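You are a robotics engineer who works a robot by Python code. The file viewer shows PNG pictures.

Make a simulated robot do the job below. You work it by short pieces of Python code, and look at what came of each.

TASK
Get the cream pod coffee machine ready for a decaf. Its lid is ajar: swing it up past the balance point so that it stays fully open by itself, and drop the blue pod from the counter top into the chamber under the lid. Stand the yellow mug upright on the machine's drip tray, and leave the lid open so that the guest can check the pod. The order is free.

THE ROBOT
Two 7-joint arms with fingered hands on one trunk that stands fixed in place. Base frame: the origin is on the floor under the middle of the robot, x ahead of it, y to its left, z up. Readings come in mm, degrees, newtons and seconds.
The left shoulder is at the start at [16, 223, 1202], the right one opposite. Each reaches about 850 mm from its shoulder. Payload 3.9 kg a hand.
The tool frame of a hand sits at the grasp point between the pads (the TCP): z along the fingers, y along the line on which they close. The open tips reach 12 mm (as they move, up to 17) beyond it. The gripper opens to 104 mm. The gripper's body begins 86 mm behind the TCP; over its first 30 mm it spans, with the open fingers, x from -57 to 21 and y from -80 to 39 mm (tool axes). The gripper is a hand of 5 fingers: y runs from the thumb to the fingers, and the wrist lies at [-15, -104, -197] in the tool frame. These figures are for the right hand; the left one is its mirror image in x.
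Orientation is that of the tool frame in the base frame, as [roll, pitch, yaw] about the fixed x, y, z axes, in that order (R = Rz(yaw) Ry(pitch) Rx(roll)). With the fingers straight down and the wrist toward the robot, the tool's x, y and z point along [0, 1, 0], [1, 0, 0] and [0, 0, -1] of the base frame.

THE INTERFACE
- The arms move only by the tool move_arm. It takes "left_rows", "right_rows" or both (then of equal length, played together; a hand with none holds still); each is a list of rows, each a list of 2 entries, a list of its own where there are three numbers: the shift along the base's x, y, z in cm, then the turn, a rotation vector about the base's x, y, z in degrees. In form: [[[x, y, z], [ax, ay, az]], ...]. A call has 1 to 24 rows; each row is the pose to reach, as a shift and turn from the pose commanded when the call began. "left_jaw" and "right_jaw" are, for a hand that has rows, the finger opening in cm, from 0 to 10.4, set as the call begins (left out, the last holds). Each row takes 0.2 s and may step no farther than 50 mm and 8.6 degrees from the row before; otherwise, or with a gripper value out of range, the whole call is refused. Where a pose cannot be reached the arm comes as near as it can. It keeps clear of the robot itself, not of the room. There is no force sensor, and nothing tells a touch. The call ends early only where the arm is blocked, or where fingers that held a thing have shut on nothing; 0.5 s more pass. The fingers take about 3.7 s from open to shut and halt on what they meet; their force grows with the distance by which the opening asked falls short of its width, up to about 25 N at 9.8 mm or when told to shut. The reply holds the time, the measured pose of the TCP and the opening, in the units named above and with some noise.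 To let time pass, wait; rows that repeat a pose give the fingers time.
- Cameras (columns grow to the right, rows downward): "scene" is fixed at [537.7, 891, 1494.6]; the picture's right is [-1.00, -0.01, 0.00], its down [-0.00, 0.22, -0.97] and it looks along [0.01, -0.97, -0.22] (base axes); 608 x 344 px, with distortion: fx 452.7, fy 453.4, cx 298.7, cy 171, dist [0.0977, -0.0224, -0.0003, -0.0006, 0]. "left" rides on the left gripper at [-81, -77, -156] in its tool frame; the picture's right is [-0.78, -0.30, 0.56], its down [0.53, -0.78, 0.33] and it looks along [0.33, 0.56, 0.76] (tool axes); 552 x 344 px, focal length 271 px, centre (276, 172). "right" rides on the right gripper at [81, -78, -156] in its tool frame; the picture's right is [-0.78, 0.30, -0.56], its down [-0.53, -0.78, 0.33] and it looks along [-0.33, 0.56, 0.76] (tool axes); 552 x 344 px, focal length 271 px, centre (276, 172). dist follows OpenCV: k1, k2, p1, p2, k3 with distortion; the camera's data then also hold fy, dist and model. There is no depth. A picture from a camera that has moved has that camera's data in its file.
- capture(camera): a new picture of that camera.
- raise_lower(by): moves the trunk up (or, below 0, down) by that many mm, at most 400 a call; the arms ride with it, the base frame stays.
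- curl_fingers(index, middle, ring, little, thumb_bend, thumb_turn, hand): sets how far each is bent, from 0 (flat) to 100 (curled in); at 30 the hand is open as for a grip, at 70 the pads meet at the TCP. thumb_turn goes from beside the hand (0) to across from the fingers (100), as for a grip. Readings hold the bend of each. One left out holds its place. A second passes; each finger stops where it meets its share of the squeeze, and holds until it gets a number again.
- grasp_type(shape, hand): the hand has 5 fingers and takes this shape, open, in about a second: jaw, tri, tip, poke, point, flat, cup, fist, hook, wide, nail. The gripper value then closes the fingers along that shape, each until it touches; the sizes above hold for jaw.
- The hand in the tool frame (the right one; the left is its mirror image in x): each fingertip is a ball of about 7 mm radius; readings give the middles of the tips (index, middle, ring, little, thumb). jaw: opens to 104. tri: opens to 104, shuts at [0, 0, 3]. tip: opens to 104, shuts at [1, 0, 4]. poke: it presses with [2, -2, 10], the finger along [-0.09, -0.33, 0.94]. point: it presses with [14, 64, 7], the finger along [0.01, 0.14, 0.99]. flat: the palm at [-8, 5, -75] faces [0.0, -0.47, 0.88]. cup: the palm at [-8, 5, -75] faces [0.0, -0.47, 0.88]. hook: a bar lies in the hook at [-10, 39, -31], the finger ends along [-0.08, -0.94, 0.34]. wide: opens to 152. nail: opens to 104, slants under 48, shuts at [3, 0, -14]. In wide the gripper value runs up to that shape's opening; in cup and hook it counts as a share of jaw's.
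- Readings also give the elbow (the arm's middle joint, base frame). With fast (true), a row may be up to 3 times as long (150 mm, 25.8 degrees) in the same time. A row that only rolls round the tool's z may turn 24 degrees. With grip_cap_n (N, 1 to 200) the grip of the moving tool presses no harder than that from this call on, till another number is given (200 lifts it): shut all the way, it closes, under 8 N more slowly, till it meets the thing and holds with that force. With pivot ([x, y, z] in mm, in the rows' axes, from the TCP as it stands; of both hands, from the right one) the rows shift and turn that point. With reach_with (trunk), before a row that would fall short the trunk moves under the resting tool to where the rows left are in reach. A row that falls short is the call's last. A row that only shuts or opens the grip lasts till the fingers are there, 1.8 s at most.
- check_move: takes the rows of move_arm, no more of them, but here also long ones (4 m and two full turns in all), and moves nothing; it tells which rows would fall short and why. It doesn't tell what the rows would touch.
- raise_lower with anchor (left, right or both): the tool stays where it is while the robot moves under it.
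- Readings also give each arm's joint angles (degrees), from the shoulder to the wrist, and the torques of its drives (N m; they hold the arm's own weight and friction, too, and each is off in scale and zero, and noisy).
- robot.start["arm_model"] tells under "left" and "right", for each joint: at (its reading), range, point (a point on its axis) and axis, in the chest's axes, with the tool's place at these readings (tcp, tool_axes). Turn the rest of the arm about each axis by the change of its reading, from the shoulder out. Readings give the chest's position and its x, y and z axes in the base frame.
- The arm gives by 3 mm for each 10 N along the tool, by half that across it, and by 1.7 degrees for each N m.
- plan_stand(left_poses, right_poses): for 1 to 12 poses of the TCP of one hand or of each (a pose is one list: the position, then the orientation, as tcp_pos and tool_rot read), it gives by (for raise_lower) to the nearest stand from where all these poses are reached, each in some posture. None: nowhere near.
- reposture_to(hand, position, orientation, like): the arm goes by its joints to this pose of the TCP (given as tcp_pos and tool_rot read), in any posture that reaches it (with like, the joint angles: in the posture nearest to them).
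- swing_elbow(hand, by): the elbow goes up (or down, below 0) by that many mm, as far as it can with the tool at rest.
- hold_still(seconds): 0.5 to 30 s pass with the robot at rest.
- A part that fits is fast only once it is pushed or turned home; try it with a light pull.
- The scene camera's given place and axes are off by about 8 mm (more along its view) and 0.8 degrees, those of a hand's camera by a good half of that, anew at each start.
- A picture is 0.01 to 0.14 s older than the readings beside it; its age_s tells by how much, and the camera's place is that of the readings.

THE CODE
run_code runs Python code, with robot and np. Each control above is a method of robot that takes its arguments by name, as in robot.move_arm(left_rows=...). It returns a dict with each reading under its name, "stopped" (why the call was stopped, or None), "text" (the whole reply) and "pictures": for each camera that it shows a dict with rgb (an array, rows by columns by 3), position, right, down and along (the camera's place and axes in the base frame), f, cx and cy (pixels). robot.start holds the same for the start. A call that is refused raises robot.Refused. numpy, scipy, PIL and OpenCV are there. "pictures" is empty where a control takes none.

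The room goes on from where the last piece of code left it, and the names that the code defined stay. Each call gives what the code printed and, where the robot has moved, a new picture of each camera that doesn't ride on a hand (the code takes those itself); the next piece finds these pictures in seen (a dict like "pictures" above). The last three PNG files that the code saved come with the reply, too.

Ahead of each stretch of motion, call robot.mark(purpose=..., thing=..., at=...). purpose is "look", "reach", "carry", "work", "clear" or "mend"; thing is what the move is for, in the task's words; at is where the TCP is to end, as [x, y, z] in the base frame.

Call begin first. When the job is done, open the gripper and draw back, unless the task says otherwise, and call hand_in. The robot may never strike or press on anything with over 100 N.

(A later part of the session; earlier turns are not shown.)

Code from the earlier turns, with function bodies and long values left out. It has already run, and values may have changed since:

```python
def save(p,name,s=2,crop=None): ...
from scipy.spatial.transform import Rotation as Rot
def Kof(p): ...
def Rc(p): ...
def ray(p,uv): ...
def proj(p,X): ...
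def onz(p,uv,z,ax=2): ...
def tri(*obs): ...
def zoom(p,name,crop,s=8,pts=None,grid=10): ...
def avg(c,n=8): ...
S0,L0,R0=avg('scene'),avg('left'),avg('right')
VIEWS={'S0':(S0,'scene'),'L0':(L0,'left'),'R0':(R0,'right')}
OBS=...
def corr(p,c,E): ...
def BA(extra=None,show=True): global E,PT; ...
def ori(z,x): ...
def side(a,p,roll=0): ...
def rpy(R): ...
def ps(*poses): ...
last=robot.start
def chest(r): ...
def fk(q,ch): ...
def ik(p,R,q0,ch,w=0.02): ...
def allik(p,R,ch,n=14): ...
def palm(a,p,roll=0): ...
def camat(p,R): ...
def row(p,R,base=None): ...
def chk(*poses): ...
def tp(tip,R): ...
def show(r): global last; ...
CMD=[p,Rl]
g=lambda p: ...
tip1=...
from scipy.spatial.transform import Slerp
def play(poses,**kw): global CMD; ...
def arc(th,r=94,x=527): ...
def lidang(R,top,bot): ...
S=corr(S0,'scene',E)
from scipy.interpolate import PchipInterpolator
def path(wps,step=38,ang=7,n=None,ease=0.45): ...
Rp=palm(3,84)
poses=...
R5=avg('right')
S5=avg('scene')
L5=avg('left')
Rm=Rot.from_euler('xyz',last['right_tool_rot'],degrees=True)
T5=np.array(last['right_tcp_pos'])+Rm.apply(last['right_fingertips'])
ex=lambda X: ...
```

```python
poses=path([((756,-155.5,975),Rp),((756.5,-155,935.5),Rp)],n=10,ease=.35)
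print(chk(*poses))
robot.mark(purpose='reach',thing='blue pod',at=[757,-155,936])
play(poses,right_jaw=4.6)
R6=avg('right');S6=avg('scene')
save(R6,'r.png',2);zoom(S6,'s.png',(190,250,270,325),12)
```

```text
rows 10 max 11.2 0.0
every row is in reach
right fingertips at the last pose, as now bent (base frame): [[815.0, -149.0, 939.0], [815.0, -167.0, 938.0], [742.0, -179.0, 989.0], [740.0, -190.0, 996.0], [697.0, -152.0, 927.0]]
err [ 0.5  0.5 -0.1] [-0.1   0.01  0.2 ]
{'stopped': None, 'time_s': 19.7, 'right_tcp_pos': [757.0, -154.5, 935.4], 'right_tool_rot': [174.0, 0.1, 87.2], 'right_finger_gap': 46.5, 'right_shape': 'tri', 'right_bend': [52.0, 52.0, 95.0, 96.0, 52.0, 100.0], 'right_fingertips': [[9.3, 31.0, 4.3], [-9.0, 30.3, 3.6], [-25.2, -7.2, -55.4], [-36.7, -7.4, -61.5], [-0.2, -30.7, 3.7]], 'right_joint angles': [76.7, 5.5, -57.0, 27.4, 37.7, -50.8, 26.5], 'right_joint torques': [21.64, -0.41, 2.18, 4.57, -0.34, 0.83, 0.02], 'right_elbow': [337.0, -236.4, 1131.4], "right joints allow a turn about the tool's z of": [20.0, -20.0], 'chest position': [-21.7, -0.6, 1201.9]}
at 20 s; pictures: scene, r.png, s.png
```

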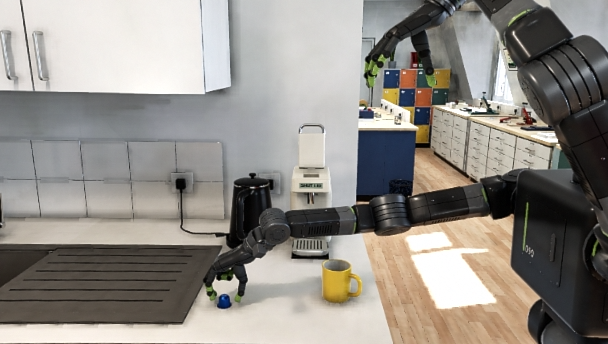

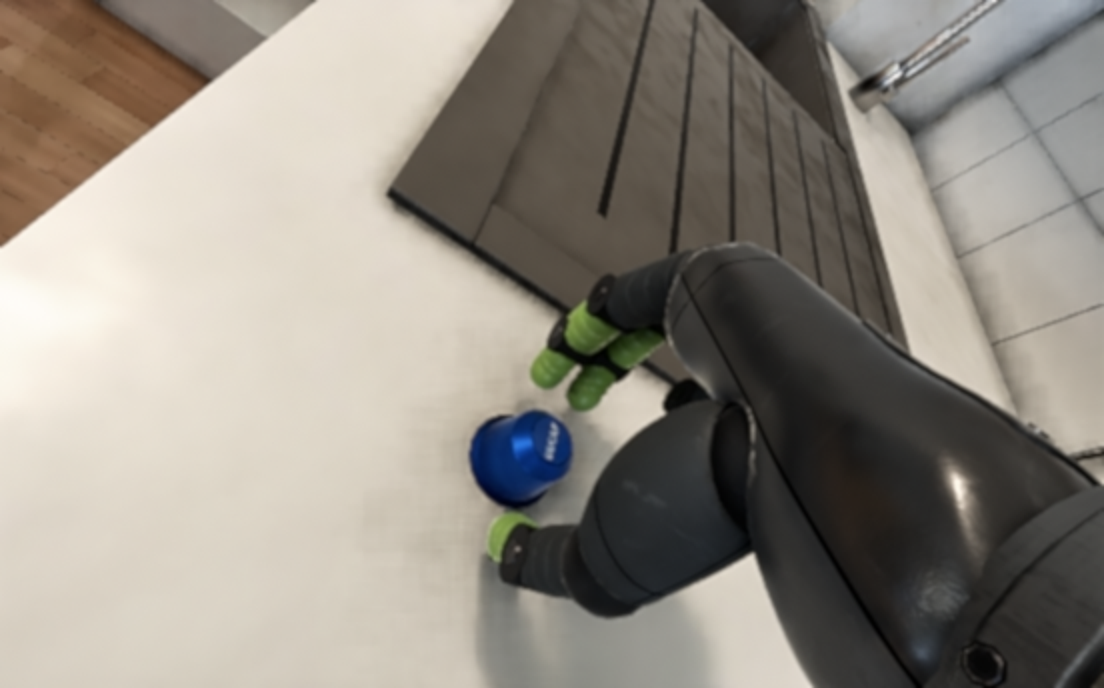

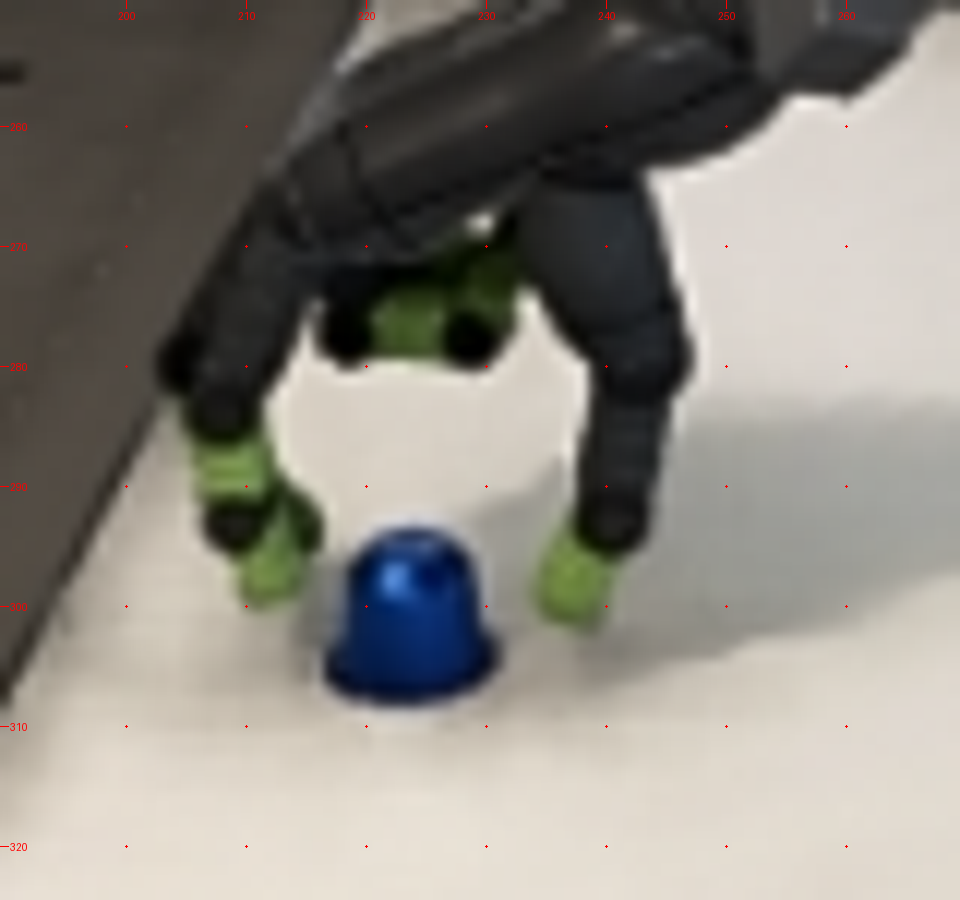

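```python
zoom(R6,'r.png',(180,85,340,295),5,pts=None)
R=corr(R6,'right',E);S=corr(S0,'scene',E)
print(proj(R,[PT[k] for k in ['podtop','podbase','sinkc','g1']]))
Rm=Rot.from_euler('xyz',last['right_tool_rot'],degrees=True)
T6=np.array(last['right_tcp_pos'])+Rm.apply(last['right_fingertips']);print(T6,proj(S,T6),proj(R,T6))
print(tri((R,(275.5,220)),(corr(R5,'right',E),(218.3,238.3))),tri((R,(275.5,220)),(S,(223.9,294.6))))
```

```text
[[274.83 221.22]
 [254.56 230.99]
 [192.85  95.69]
 [299.66 107.97]]
[[ 788.7  -146.74  934.35]
 [ 787.03 -164.98  935.  ]
 [ 742.84 -178.94  989.79]
 [ 741.44 -190.38  995.85]
 [ 726.88 -153.24  928.51]] [[210.9  297.98]
 [213.17 294.18]
 [231.12 271.8 ]
 [232.42 267.65]
 [236.07 299.19]] [[270.51 182.89]
 [289.16 195.6 ]
 [355.68 237.55]
 [378.45 245.72]
 [252.85 266.86]]
(array([ 757.49, -154.52,  941.38]), [array([0.2, 0.5]), array([-0.1, -0.4])]) (array([ 758.06, -154.91,  939.92]), [array([-0.5,  0.6]), array([-0.2, -0.1])])
at 20 s; pictures: r.png
```

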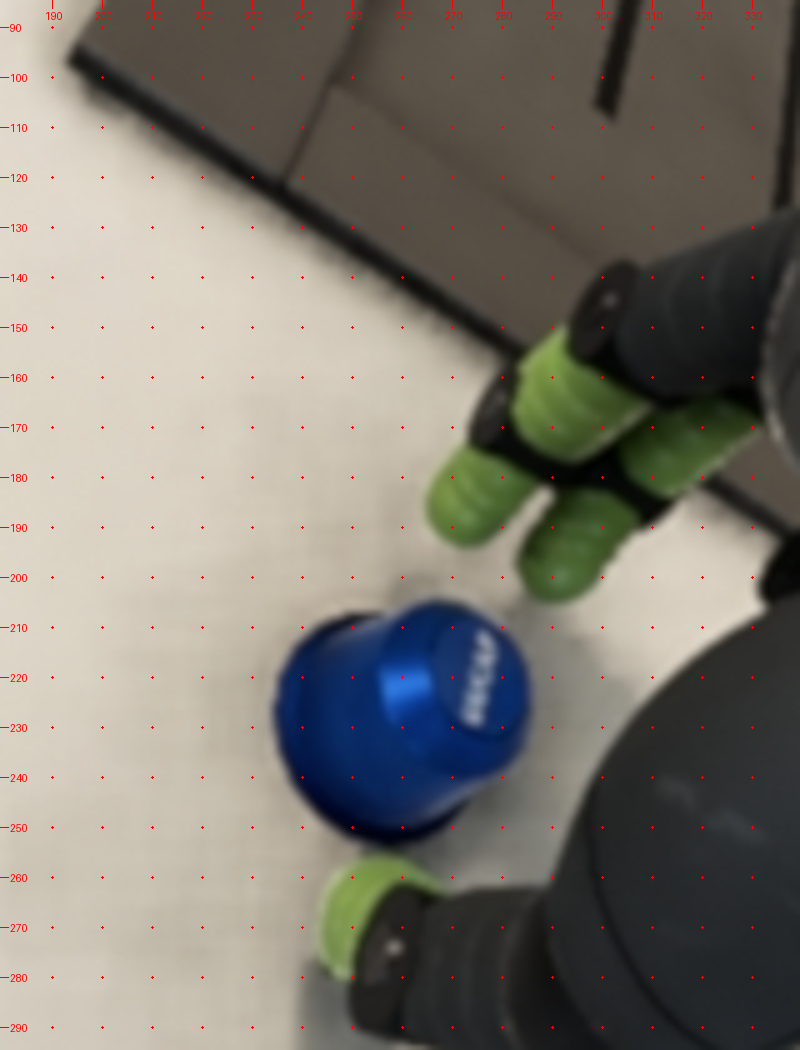

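```python
robot.mark(purpose='reach',thing='blue pod',at=[757,-155,930])
g_=np.array([757,-155,929.8])
play([(np.array([757,-155,932]),Rp),(g_,Rp)]+[(g_,Rp)]*4,right_jaw=0,grip_cap_n=8)
R7=avg('right');S7=avg('scene')
zoom(R7,'r.png',(180,125,340,295),5);zoom(S7,'s.png',(190,250,270,325),10)
```

```text
err [-0.2 -0.2  0.4] [-0.1   0.01  0.2 ]
{'stopped': None, 'time_s': 21.3, 'right_tcp_pos': [756.8, -155.2, 930.2], 'right_tool_rot': [174.0, 0.1, 87.2], 'right_finger_gap': 20.9, 'right_shape': 'tri', 'right_bend': [63.0, 63.0, 97.0, 98.0, 61.0, 100.0], 'right_fingertips': [[8.8, 16.2, 3.7], [-8.9, 16.9, 3.4], [-25.4, -7.2, -58.6], [-35.6, -8.1, -64.3], [0.4, -20.1, 2.6]], 'right_joint angles': [76.5, 5.1, -56.9, 26.5, 37.7, -50.0, 26.2], 'right_joint torques': [20.78, -0.37, 1.86, 4.91, -0.43, 0.72, 0.07], 'right_elbow': [336.9, -236.4, 1128.3], "right joints allow a turn about the tool's z of": [20.0, -20.0], 'chest position': [-21.6, -0.6, 1201.9]}
at 21 s; pictures: scene, r.png, s.png
```

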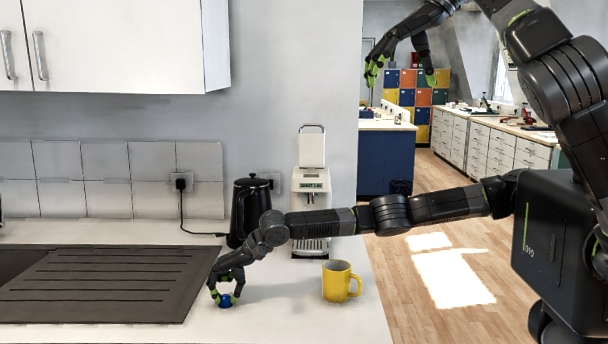

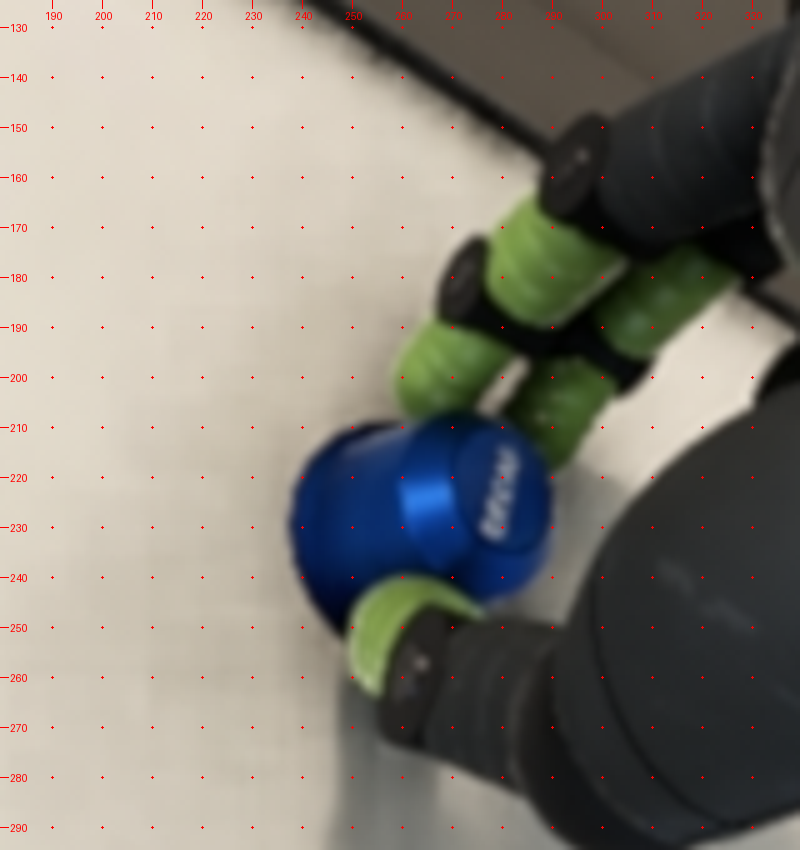

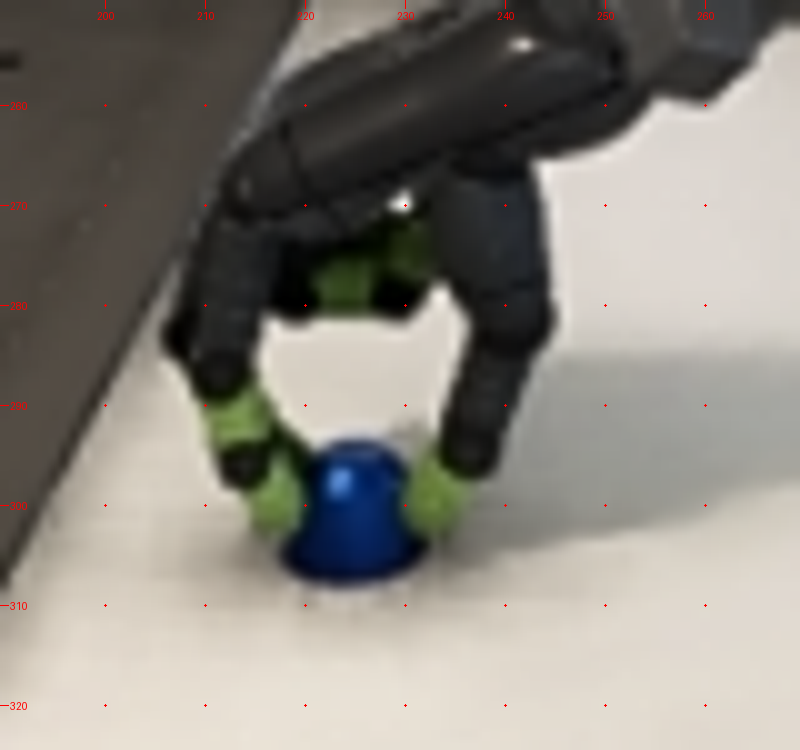

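```python
Rc_=Rot.from_euler('x',-6,degrees=True)*palm(2,85)
poses=path([((752,-158,985),Rp,2.2),((715,-225,1095),palm(5,83)),((635,-350,1200),palm(6,83)),((565,-475,1222),Rc_),((544,-539,1203),Rc_,2.6)])
print(chk(*poses))
robot.mark(purpose='carry',thing='blue pod',at=[544,-540,1177])
play(poses)
R8=avg('right');S8=avg('scene')
save(R8,'r2.png',2);zoom(R8,'r.png',(180,155,340,315),6);zoom(S8,'s.png',(275,100,375,200),9)
```

```text
rows 19 max 41.0 1.9
every row is in reach
right fingertips at the last pose, as now bent (base frame): [[561.0, -531.0, 1200.0], [561.0, -549.0, 1201.0], [531.0, -557.0, 1262.0], [529.0, -568.0, 1269.0], [524.0, -539.0, 1198.0]]
err [ 0.3 -1.2 -0.3] [ 0.1   0.11 -0.1 ]
{'stopped': None, 'time_s': 25.6, 'right_tcp_pos': [544.3, -540.2, 1202.7], 'right_tool_rot': [174.9, 5.9, 87.9], 'right_finger_gap': 20.8, 'right_shape': 'tri', 'right_bend': [64.0, 63.0, 100.0, 100.0, 61.0, 100.0], 'right_fingertips': [[8.8, 16.2, 3.7], [-8.9, 16.9, 3.4], [-25.3, -5.4, -65.5], [-37.0, -6.0, -69.8], [0.4, -20.1, 2.6]], 'right_joint angles': [87.4, 61.8, -42.7, 69.1, 63.9, -87.3, -3.0], 'right_joint torques': [12.95, 1.53, 4.67, 3.26, -0.25, 0.93, 0.09], 'right_elbow': [186.6, -506.4, 1207.0], "right joints allow a turn about the tool's z of": [120.0, -50.0], 'chest position': [-23.2, -2.4, 1201.7]}
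at 26 s; pictures: scene, r2.png, r.png, s.png
```

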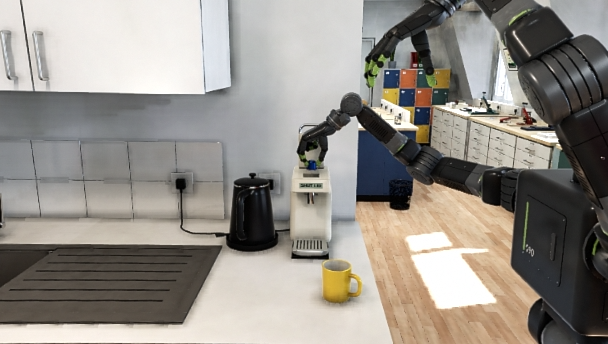

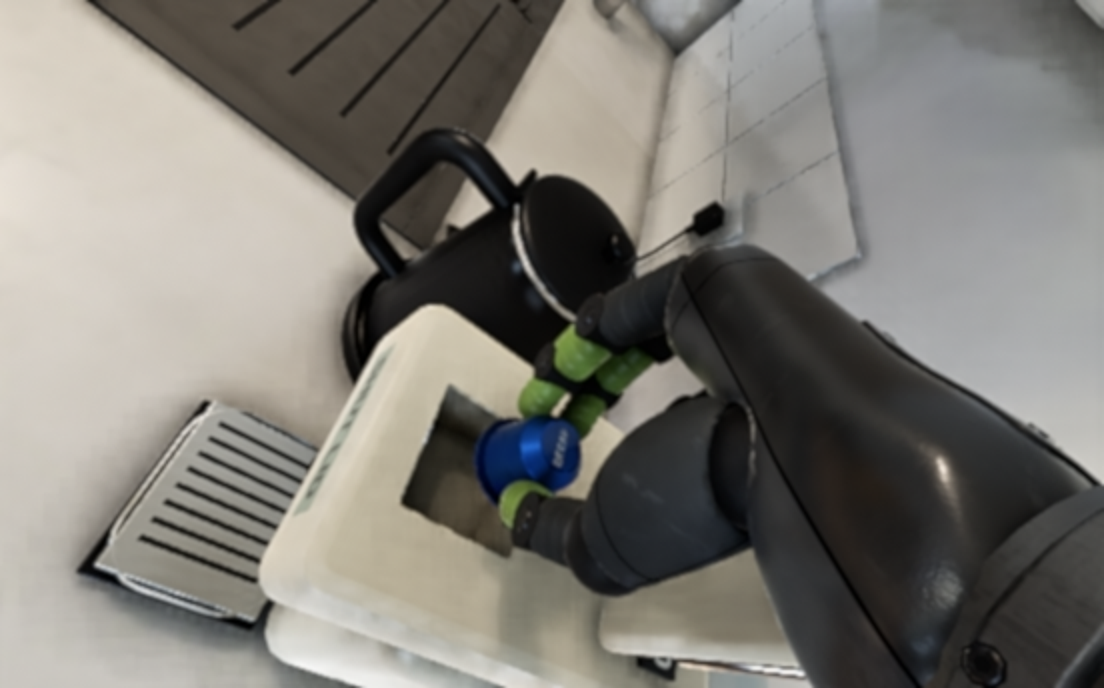

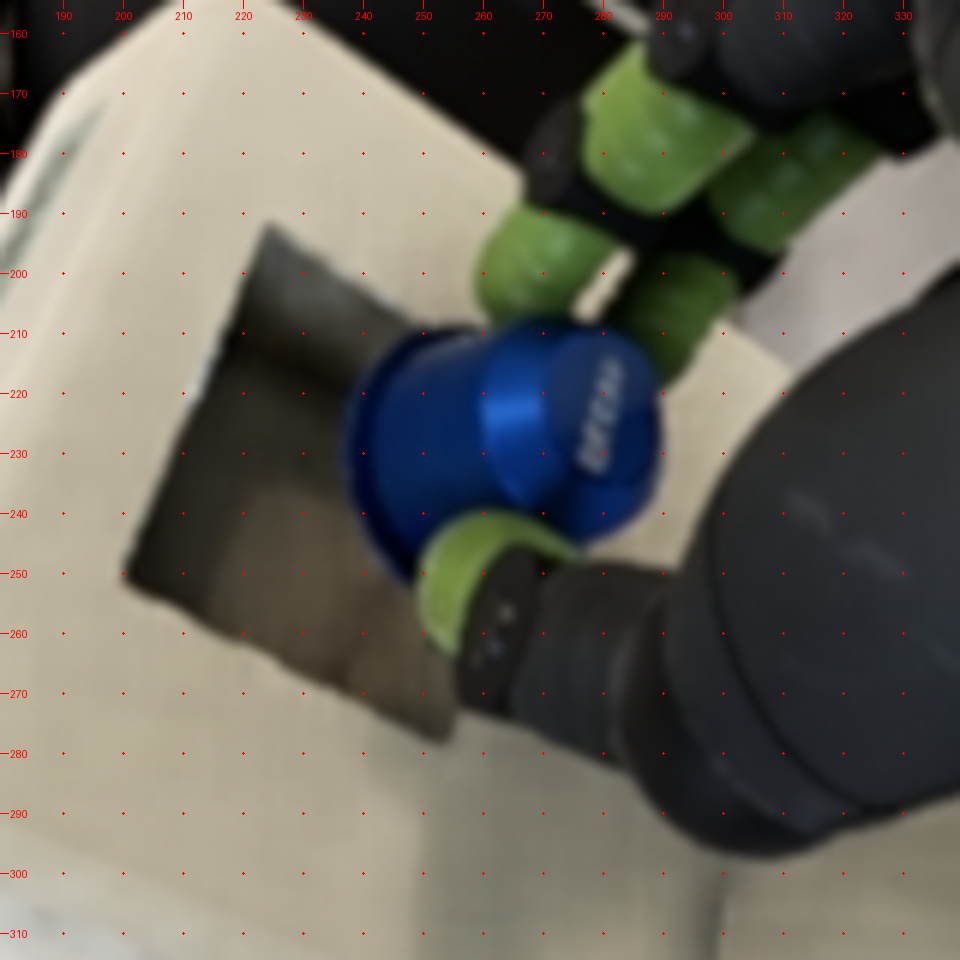

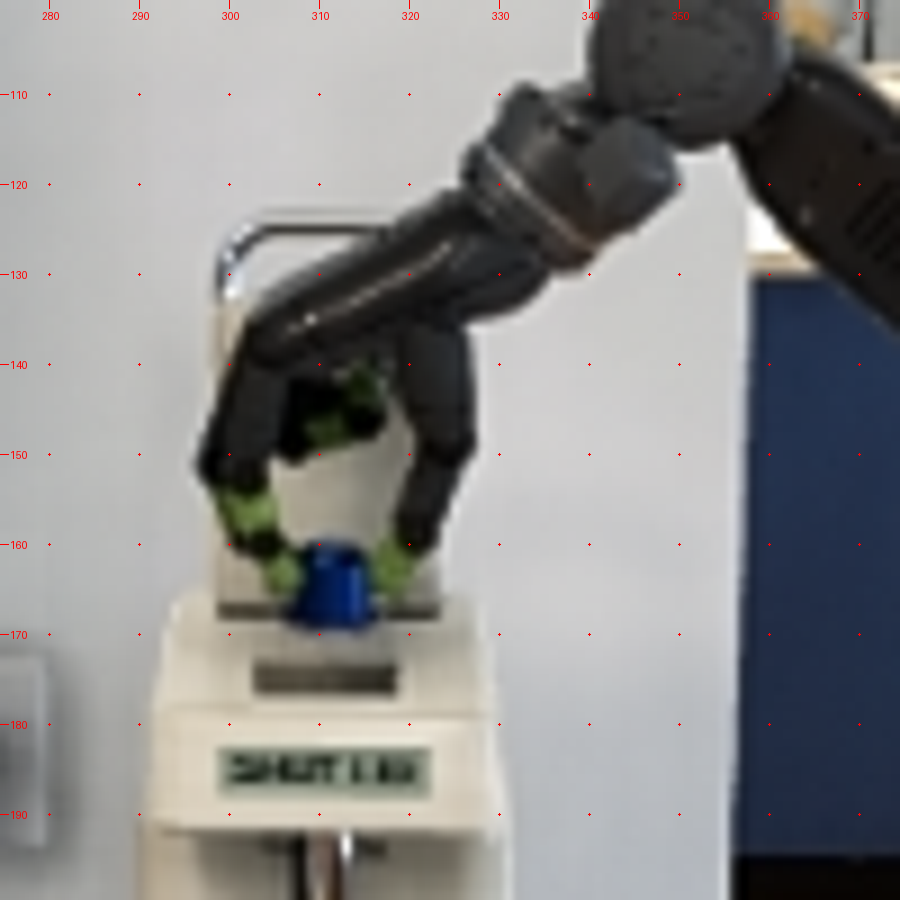

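```python
R=corr(R8,'right',E)
cs=[onz(R,uv,1161) for uv in [(224,191.3),(199.3,251),(253.8,279)]];print(cs,(cs[0]+cs[2])/2)
print('podbase',tri((R,(257.5,232)),(S,(311.4,168.3))),'top',tri((R,(279.5,223)),(S,(311.4,160.2))))
print('podbase at pick',onz(corr(R7,'right',E),(257.5,232),914))
zoom(R8,'r.png',(30,190,170,330),7,pts=[PT[k] for k in PT if k[:4] in('slot','base')])
```

```text
[array([ 571.72, -514.2 , 1161.  ]), array([ 519.7, -514.6, 1161. ]), array([ 519.36, -565.36, 1161.  ])] [ 545.54 -539.78 1161.  ]
podbase (array([ 542.8 , -541.84, 1184.03]), [array([-0.6,  0.7]), array([-0.2, -0.1])]) top (array([ 542.88, -539.9 , 1211.04]), [array([-0.4,  0.5]), array([-0.1, -0.1])])
podbase at pick [ 755.76 -155.    914.  ]
at 26 s; pictures: r.png
```

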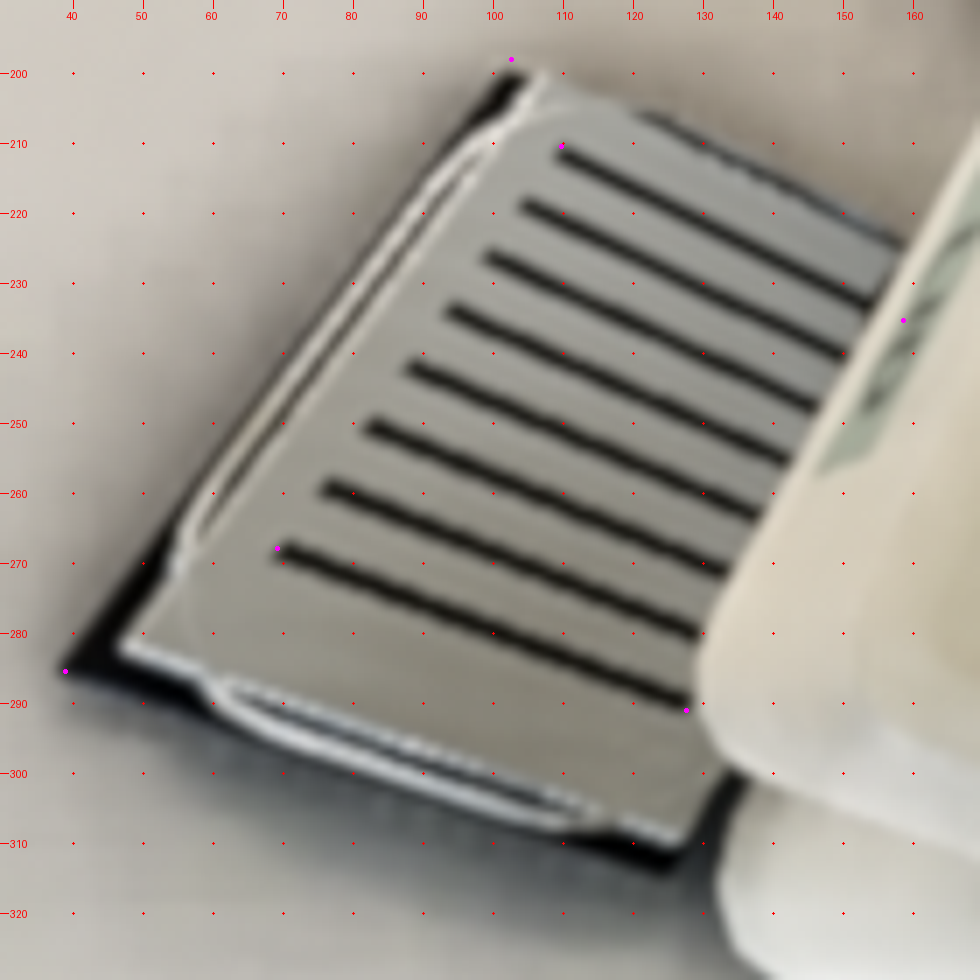

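```python
d_=np.array([546.7,-537.5,1177.5])
robot.mark(purpose='carry',thing='blue pod',at=d_.tolist())
play([(np.array([545.5,-538,1196]),Rc_),(np.array([546.7,-537.5,1187]),Rc_),(np.array([546.7,-537.5,1180.5]),Rc_),(d_,Rc_)])
robot.mark(purpose='clear',thing='blue pod',at=[540,-520,1230])
play([(d_,Rc_)],right_jaw=4.2)
R9=avg('right');S9=avg('scene')
zoom(R9,'r.png',(180,155,340,315),6);zoom(S9,'s.png',(275,100,375,200),9)
```

```text
err [ 0.7 -0.2 -1.8] [ 0.    0.11 -0.1 ]
{'stopped': None, 'time_s': 26.6, 'right_tcp_pos': [547.4, -537.7, 1175.7], 'right_tool_rot': [174.9, 6.0, 87.9], 'right_finger_gap': 20.8, 'right_shape': 'tri', 'right_bend': [64.0, 63.0, 100.0, 100.0, 61.0, 100.0], 'right_fingertips': [[8.8, 16.2, 3.7], [-8.9, 16.9, 3.4], [-25.3, -5.4, -65.5], [-37.0, -6.0, -69.8], [0.4, -20.1, 2.6]], 'right_joint angles': [82.9, 63.3, -42.4, 71.7, 64.6, -84.1, -1.5], 'right_joint torques': [12.74, 2.57, 5.22, 3.18, -0.2, 0.9, 0.06], 'right_elbow': [176.3, -509.1, 1192.9], "right joints allow a turn about the tool's z of": [130.0, -50.0], 'chest position': [-23.2, -2.4, 1201.7]}
err [ 0.7  0.  -1.7] [ 0.1   0.21 -0.11]
{'stopped': None, 'time_s': 28.3, 'right_tcp_pos': [547.4, -537.5, 1175.8], 'right_tool_rot': [175.0, 5.9, 87.9], 'right_finger_gap': 40.7, 'right_shape': 'tri', 'right_bend': [54.0, 54.0, 96.0, 97.0, 54.0, 100.0], 'right_fingertips': [[9.6, 27.4, 4.2], [-9.0, 27.4, 4.2], [-24.8, -7.5, -55.8], [-36.4, -7.6, -63.2], [-0.4, -29.2, 3.5]], 'right_joint angles': [82.9, 63.3, -42.4, 71.7, 64.7, -84.1, -1.5], 'right_joint torques': [12.76, 2.27, 5.08, 2.9, -0.23, 0.84, 0.04], 'right_elbow': [176.3, -509.1, 1192.9], "right joints allow a turn about the tool's z of": [130.0, -50.0], 'chest position': [-23.2, -2.4, 1201.7]}
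at 28 s; pictures: scene, r.png, s.png
```

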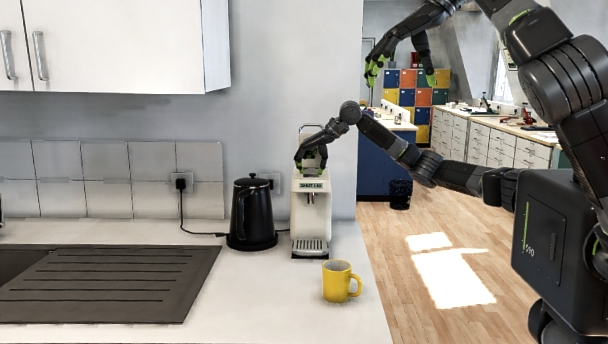

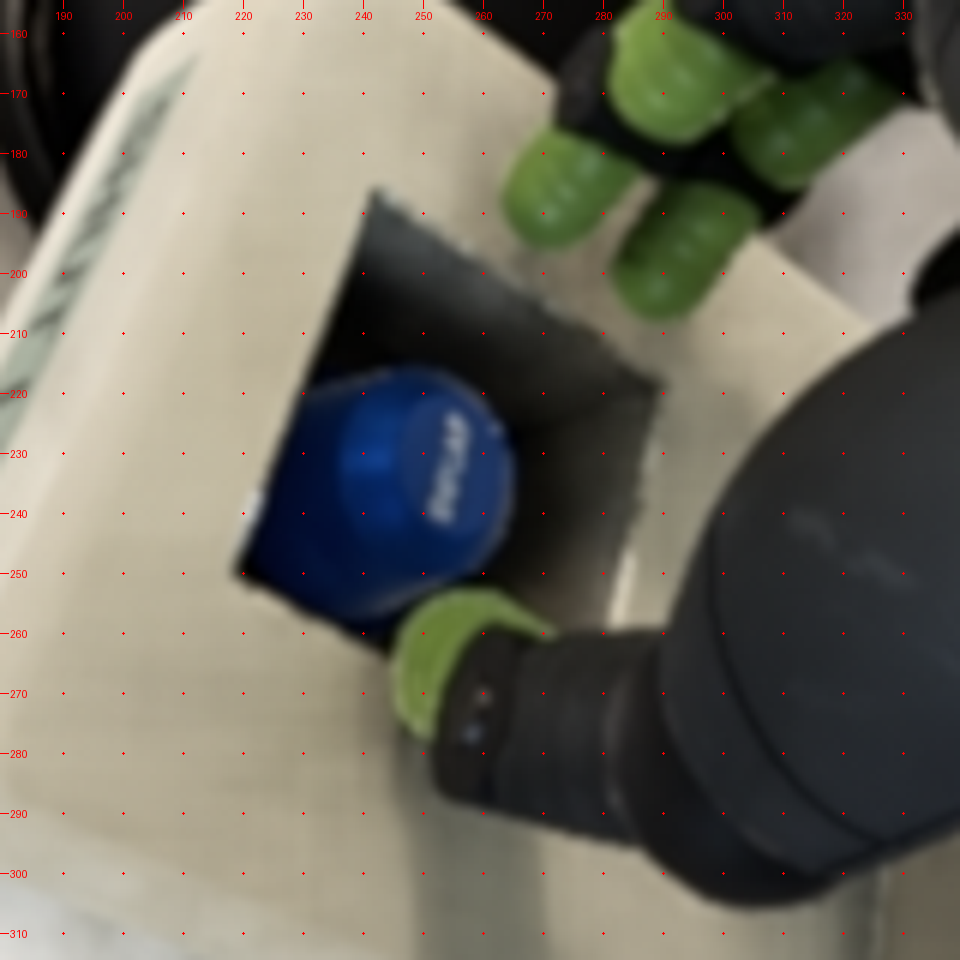

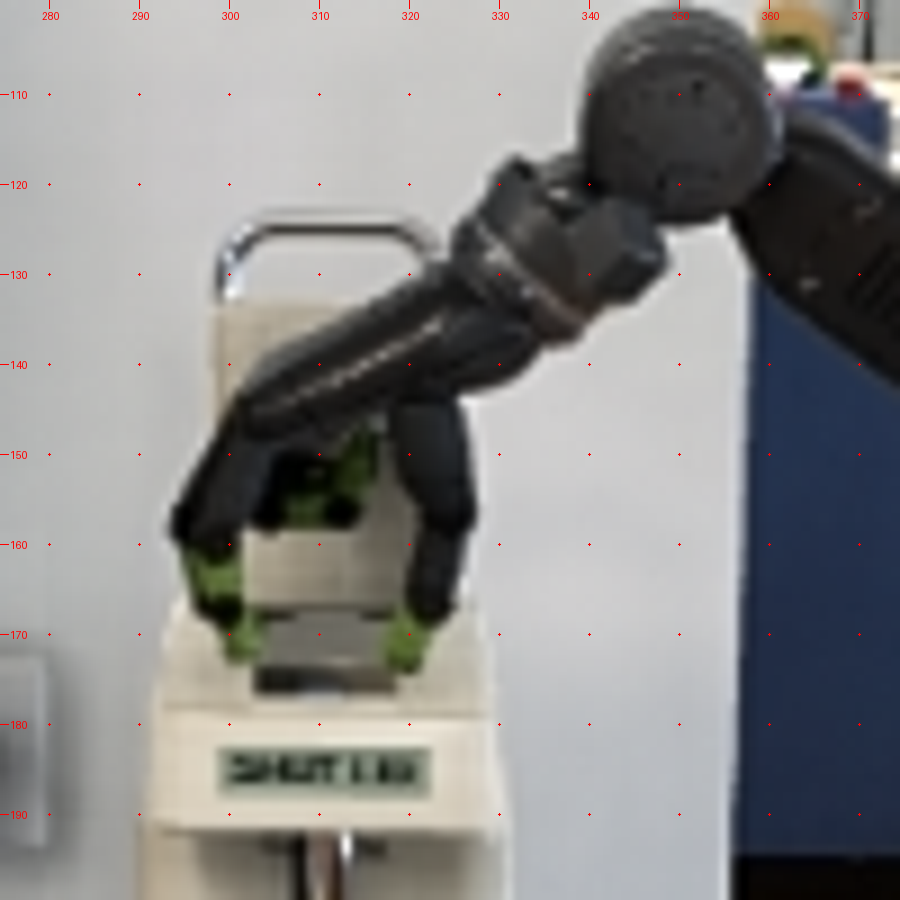

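```python
MUG=np.array([473,-209.5,984.])
def hdir(a): return np.array([np.cos(np.radians(a)),-np.sin(np.radians(a)),0])
CH=chest(last)
for a,p_,a2 in [(15,20,55),(5,20,50),(15,28,55)]:
    Rg=side(a,p_);sl=Slerp([0,1],Rot.concatenate([Rc_,Rg]))
    seq=[((545,-528,1205),Rc_),((535,-440,1215),sl(.12)),((490,-300,1160),sl(.6)),(MUG-35*hdir(a)+[0,0,75],Rg),(MUG,Rg),(MUG+[0,0,55],Rg),((530,-380,1035),side(a2-5,p_)),((546,-496,1013),side(a2,p_))]
    print(a,p_,a2,chk(*seq))
    q=np.array(last['right_joint angles'])
    for p,R_ in seq:
        q,e=ik(np.array(p,float),R_,q,CH);print('  ',q.round(),round(e,1),fk(q,CH)[2][[3,5]].round().tolist())
    print(proj(camat(*seq[3]),[MUG+[0,0,16],MUG-[0,0,70]]))
```

```text
15 20 55 every row is in reach
right fingertips at the last pose, as now bent (base frame): [[527.0, -518.0, 1020.0], [523.0, -513.0, 1003.0], [517.0, -442.0, 1009.0], [511.0, -433.0, 1001.0], [571.0, -481.0, 1011.0]]
   [ 87.  61. -43.  71.  64. -88.  -1.] 0.0 [[187.0, -505.0, 1204.0], [423.0, -519.0, 1393.0]]
   [ 81.  64. -40.  93.  59. -88.  29.] 0.0 [[175.0, -511.0, 1189.0], [391.0, -429.0, 1385.0]]
   [  55.   49.  -35.  133.   10. -113.  103.] 0.0 [[210.0, -462.0, 1082.0], [300.0, -227.0, 1252.0]]
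   [  22.    1.  -39.  125.  -71. -113.  122.] 0.0 [[147.0, -219.0, 900.0], [282.0, -50.0, 1112.0]]
   [  17.    4.  -37.  114.  -65. -104.  137.] 0.0 [[120.0, -237.0, 890.0], [316.0, -59.0, 1037.0]]
   [  22.    3.  -36.  118.  -66. -108.  127.] 0.0 [[150.0, -226.0, 901.0], [316.0, -59.0, 1092.0]]
   [  38.    6.  -17.   86.  -68. -113.  141.] 0.0 [[230.0, -250.0, 952.0], [488.0, -167.0, 1088.0]]
   [  41.   13.   -8.   75.  -61. -103.  148.] 0.0 [[236.0, -297.0, 968.0], [522.0, -280.0, 1066.0]]
[[280.32 255.76]
 [322.51 290.46]]
5 20 50 every row is in reach
right fingertips at the last pose, as now bent (base frame): [[529.0, -519.0, 1020.0], [525.0, -515.0, 1003.0], [512.0, -445.0, 1009.0], [506.0, -436.0, 1001.0], [570.0, -479.0, 1011.0]]
   [ 87.  61. -43.  71.  64. -88.  -1.] 0.0 [[187.0, -505.0, 1204.0], [423.0, -519.0, 1393.0]]
   [ 82.  63. -40.  92.  61. -88.  28.] 0.0 [[176.0, -511.0, 1189.0], [392.0, -433.0, 1387.0]]
   [  53.   52.  -30.  134.   18. -106.  102.] 0.0 [[191.0, -476.0, 1084.0], [295.0, -250.0, 1258.0]]
   [  22.   12.  -42.  133.  -57. -113.  124.] 0.0 [[148.0, -278.0, 905.0], [257.0, -86.0, 1112.0]]
   [  17.   15.  -41.  121.  -54. -102.  138.] 0.0 [[118.0, -293.0, 897.0], [292.0, -89.0, 1037.0]]
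   [  23.   13.  -39.  125.  -53. -108.  129.] 0.0 [[150.0, -282.0, 907.0], [292.0, -89.0, 1092.0]]
   [  37.   10.  -20.   92.  -62. -113.  140.] 0.0 [[220.0, -273.0, 948.0], [469.0, -171.0, 1088.0]]
   [  38.   18.  -12.   80.  -55. -103.  146.] 0.0 [[221.0, -318.0, 962.0], [504.0, -283.0, 1066.0]]
[[280.32 255.76]
 [322.51 290.46]]
15 28 55 every row is in reach
right fingertips at the last pose, as now bent (base frame): [[527.0, -518.0, 1019.0], [523.0, -511.0, 1003.0], [517.0, -442.0, 1017.0], [511.0, -432.0, 1011.0], [571.0, -481.0, 1011.0]]
   [ 87.  61. -43.  71.  64. -88.  -1.] 0.0 [[187.0, -505.0, 1204.0], [423.0, -519.0, 1393.0]]
   [ 82.  63. -41.  92.  59. -90.  29.] 0.0 [[179.0, -509.0, 1190.0], [393.0, -426.0, 1388.0]]
   [  75.   56.  -56.  131.   25. -113.  116.] 0.0 [[210.0, -486.0, 1156.0], [310.0, -223.0, 1268.0]]
   [  22.   -5.  -34.  125.  -71. -113.  111.] 0.0 [[149.0, -182.0, 904.0], [291.0, -53.0, 1138.0]]
   [  16.   -2.  -31.  115.  -65. -104.  126.] 0.0 [[119.0, -201.0, 890.0], [325.0, -62.0, 1063.0]]
   [  23.   -4.  -30.  118.  -66. -108.  116.] 0.0 [[153.0, -189.0, 904.0], [325.0, -62.0, 1118.0]]
   [  40.    2.  -11.   87.  -69. -113.  133.] 0.0 [[239.0, -229.0, 959.0], [494.0, -174.0, 1114.0]]
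   [  43.   10.   -2.   75.  -62. -104.  139.] 0.0 [[248.0, -280.0, 975.0], [528.0, -288.0, 1092.0]]
[[270.22 252.66]
 [304.17 286.06]]
at 28 s; pictures: scene
```

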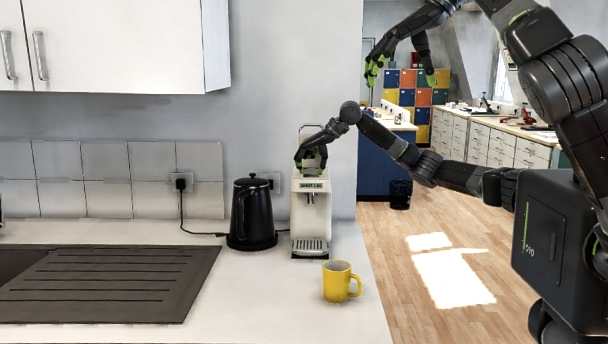

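```python
a=12;Rg=side(a,20);sl=Slerp([0,1],Rot.concatenate([Rc_,Rg]))
PRE=MUG-45*hdir(a)+[0,0,65]
poses=path([((546,-528,1205),Rc_,1.3),((535,-445,1215),sl(.1)),((490,-310,1155),sl(.58)),(PRE,Rg)],ang=6.5)
print(chk(*poses))
robot.mark(purpose='reach',thing='yellow mug',at=MUG.tolist())
play(poses,right_jaw=10.4,grip_cap_n=200)
show(robot.grasp_type(shape='jaw',hand='right'))
R10=avg('right');S10=avg('scene');L10=avg('left')
save(R10,'r.png',2);zoom(L10,'l.png',(380,110,552,300),6);zoom(S10,'s.png',(280,180,460,320),6)
```

```text
rows 22 max 44.3 6.3
every row is in reach
right fingertips at the last pose, as now bent (base frame): [[430.0, -229.0, 1056.0], [424.0, -228.0, 1039.0], [371.0, -181.0, 1045.0], [361.0, -177.0, 1037.0], [437.0, -172.0, 1047.0]]
err [ 0.22 -0.86 -2.6 ] [-0.2   0.04 -0.16]
{'stopped': None, 'time_s': 34.5, 'right_tcp_pos': [429.2, -201.0, 1046.4], 'right_tool_rot': [179.4, -70.0, -11.6], 'right_finger_gap': 97.9, 'right_shape': 'tri', 'right_bend': [30.0, 30.0, 95.0, 96.0, 34.0, 97.0], 'right_fingertips': [[9.0, 59.3, 3.5], [-8.7, 58.6, 3.4], [-24.8, -7.5, -55.8], [-36.5, -8.8, -62.1], [-0.1, -59.8, 1.2]], 'right_joint angles': [16.2, 0.8, -37.9, 127.6, -71.0, -107.3, 121.3], 'right_joint torques': [7.99, -3.05, -0.14, 5.04, -0.94, 0.73, 0.01], 'right_elbow': [113.6, -215.8, 891.1], "right joints allow a turn about the tool's z of": [20.0, -150.0], 'chest position': [-23.4, -0.3, 1203.1]}
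{'stopped': None, 'time_s': 35.5, 'right_tcp_pos': [429.1, -200.8, 1046.4], 'right_tool_rot': [179.4, -70.0, -11.6], 'right_finger_gap': 98.0, 'right_shape': 'jaw', 'right_bend': [30.0, 30.0, 35.0, 40.0, 34.0, 97.0], 'right_fingertips': [[5.8, 58.6, 2.9], [-11.5, 58.6, 4.3], [-27.9, 53.0, 2.1], [-42.7, 48.2, -14.9], [-0.1, -59.8, 1.2]], 'right_joint angles': [16.2, 0.8, -37.9, 127.7, -71.0, -107.3, 121.3], 'right_joint torques': [8.09, -2.33, 0.07, 5.11, -0.93, 0.72, -0.08], 'right_elbow': [117.5, -214.1, 890.2], 'chest position': [-23.4, -0.3, 1203.1]}
at 36 s; pictures: scene, r.png, l.png, s.png
```

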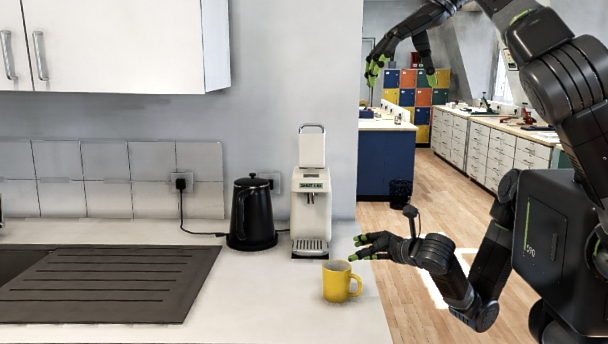

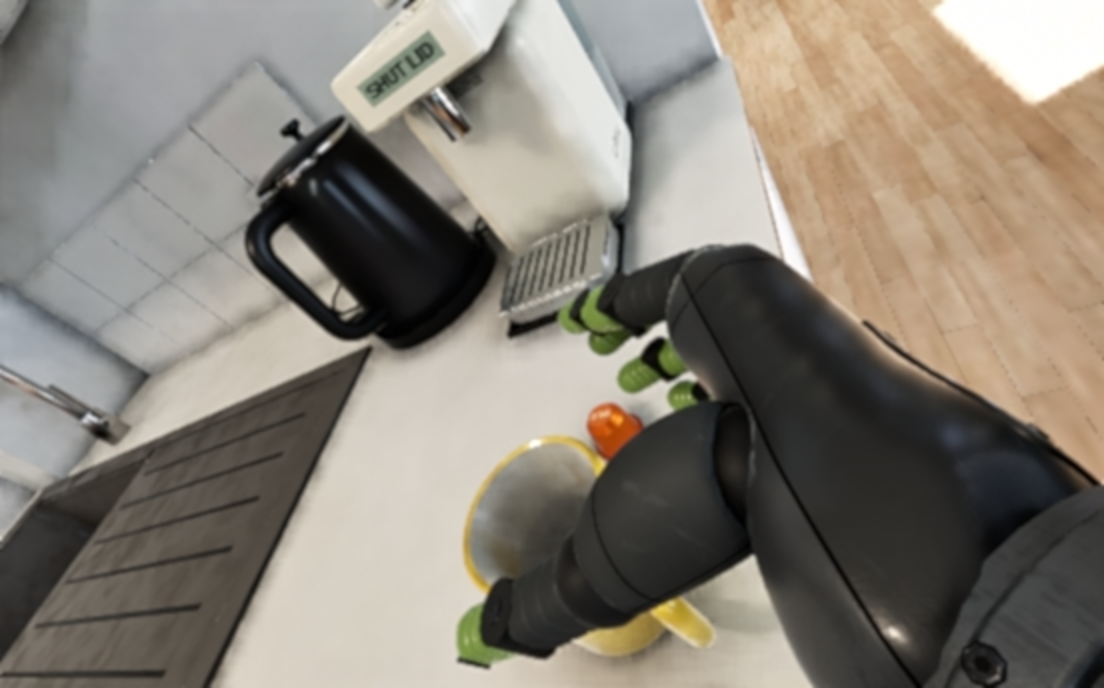

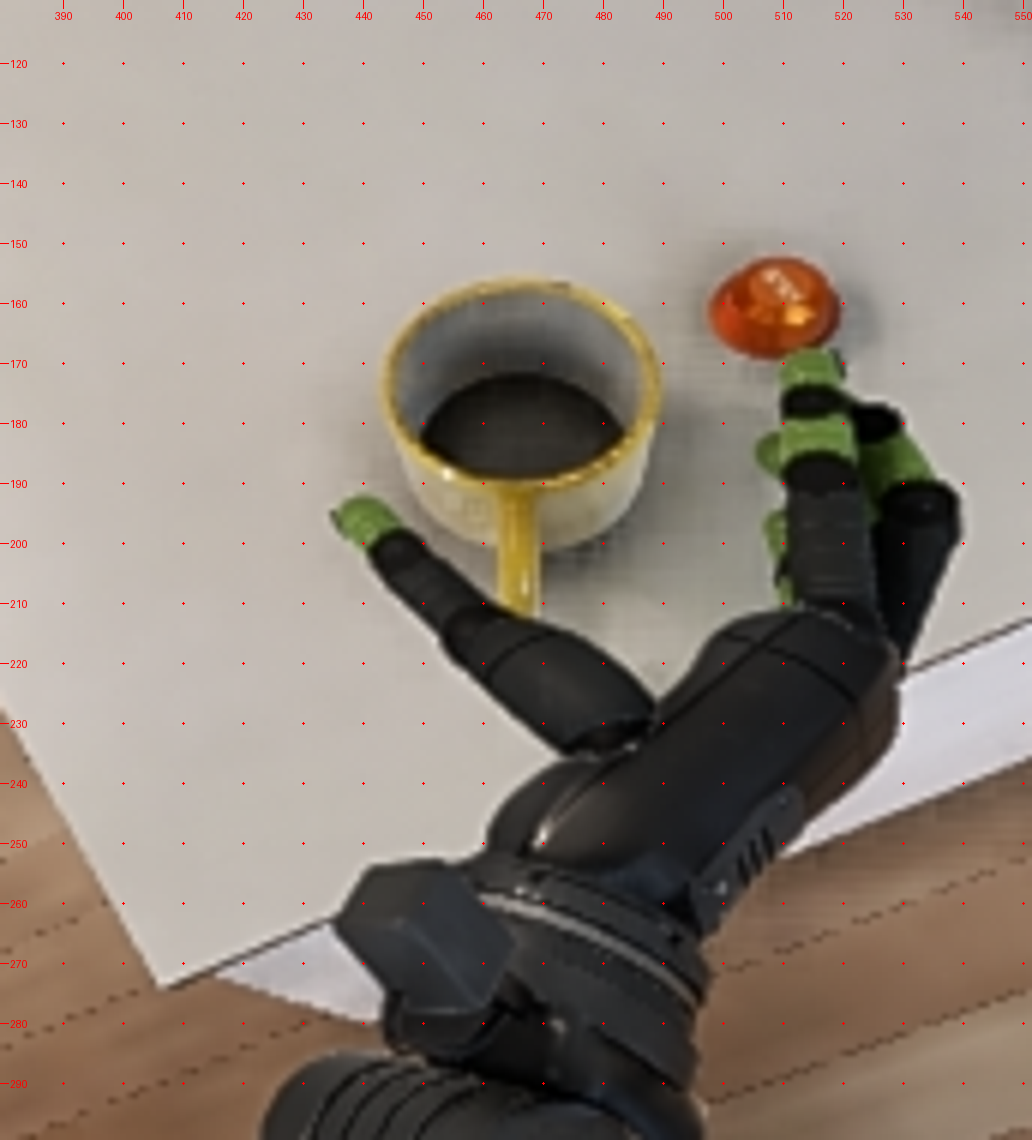

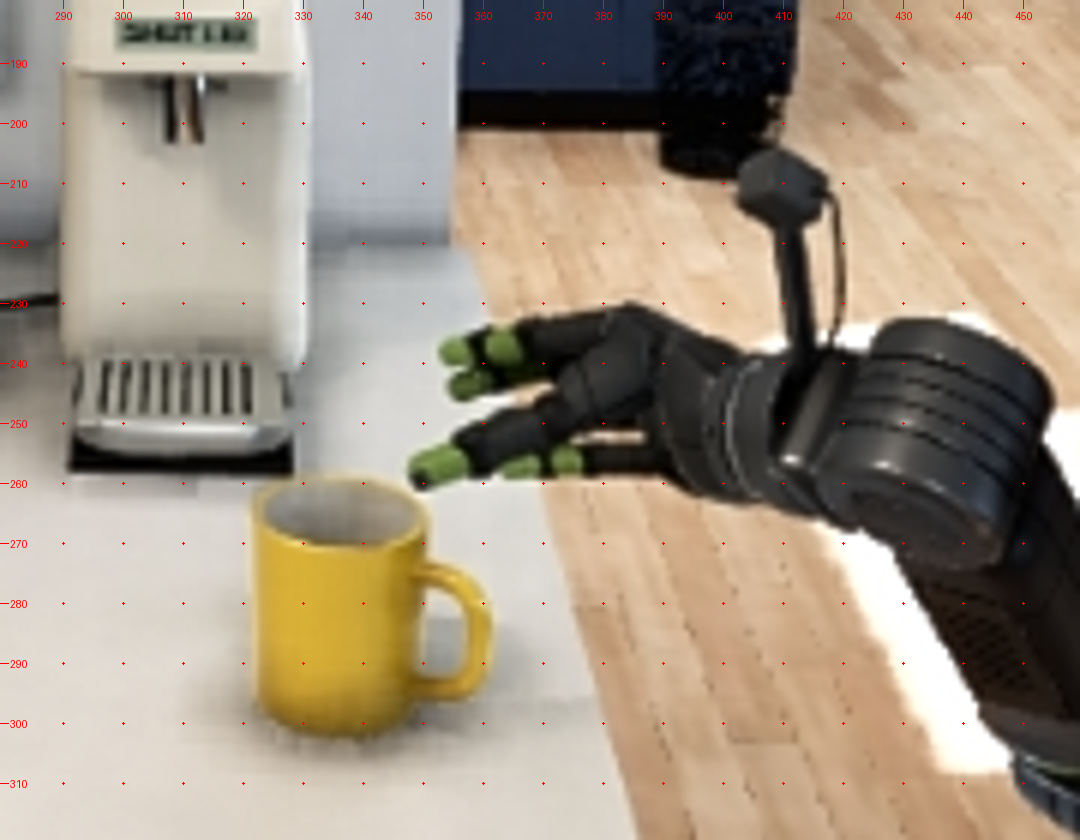

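```python
R=corr(R10,'right',E);L=corr(L10,'left',E)
circ=lambda c,r,n=24:[np.array(c)+r*np.array([np.cos(t),np.sin(t),0]) for t in np.linspace(0,2*np.pi,n,endpoint=False)]
zoom(R,'r.png',(215,190,375,340),6,pts=circ([473,-209.5,1000],39)+circ([473,-209.5,914],37))
Rm=Rot.from_euler('xyz',last['right_tool_rot'],degrees=True)
T=np.array(last['right_tcp_pos'])+Rm.apply(last['right_fingertips'])
zoom(L,'l.png',(410,130,552,260),6,pts=circ([473,-209.5,1000],39)+list(T))
zoom(R,'r2.png',(160,0,330,180),6,pts=[PT[k] for k in PT if k[:4] in('slot','base','disp')]+[[545,-505,1078]])
n=np.cross(hdir(34),[0,0,1])
for uv in [(349,273.3),(354,273.7),(359,277),(361.8,284),(360,294),(355,296.3)]:
    o,v=ray(S,uv);X=o+v*((MUG-o)@n)/(v@n);print(X,Rg.inv().apply(X-MUG))
```

```text
[ 441.83 -188.48  987.53] [ -8.61 -14.08 -33.97]
[ 429.91 -180.43  990.57] [-10.31 -19.47 -47.53]
[ 417.95 -172.37  985.83] [-19.33 -24.87 -58.48]
[ 410.93 -167.63  969.5 ] [-37.37 -28.05 -60.28]
[ 414.33 -169.93  941.14] [-62.72 -26.51 -47.  ]
[ 425.9  -177.73  930.37] [-68.41 -21.28 -31.15]
at 36 s; pictures: r.png, l.png, r2.png
```

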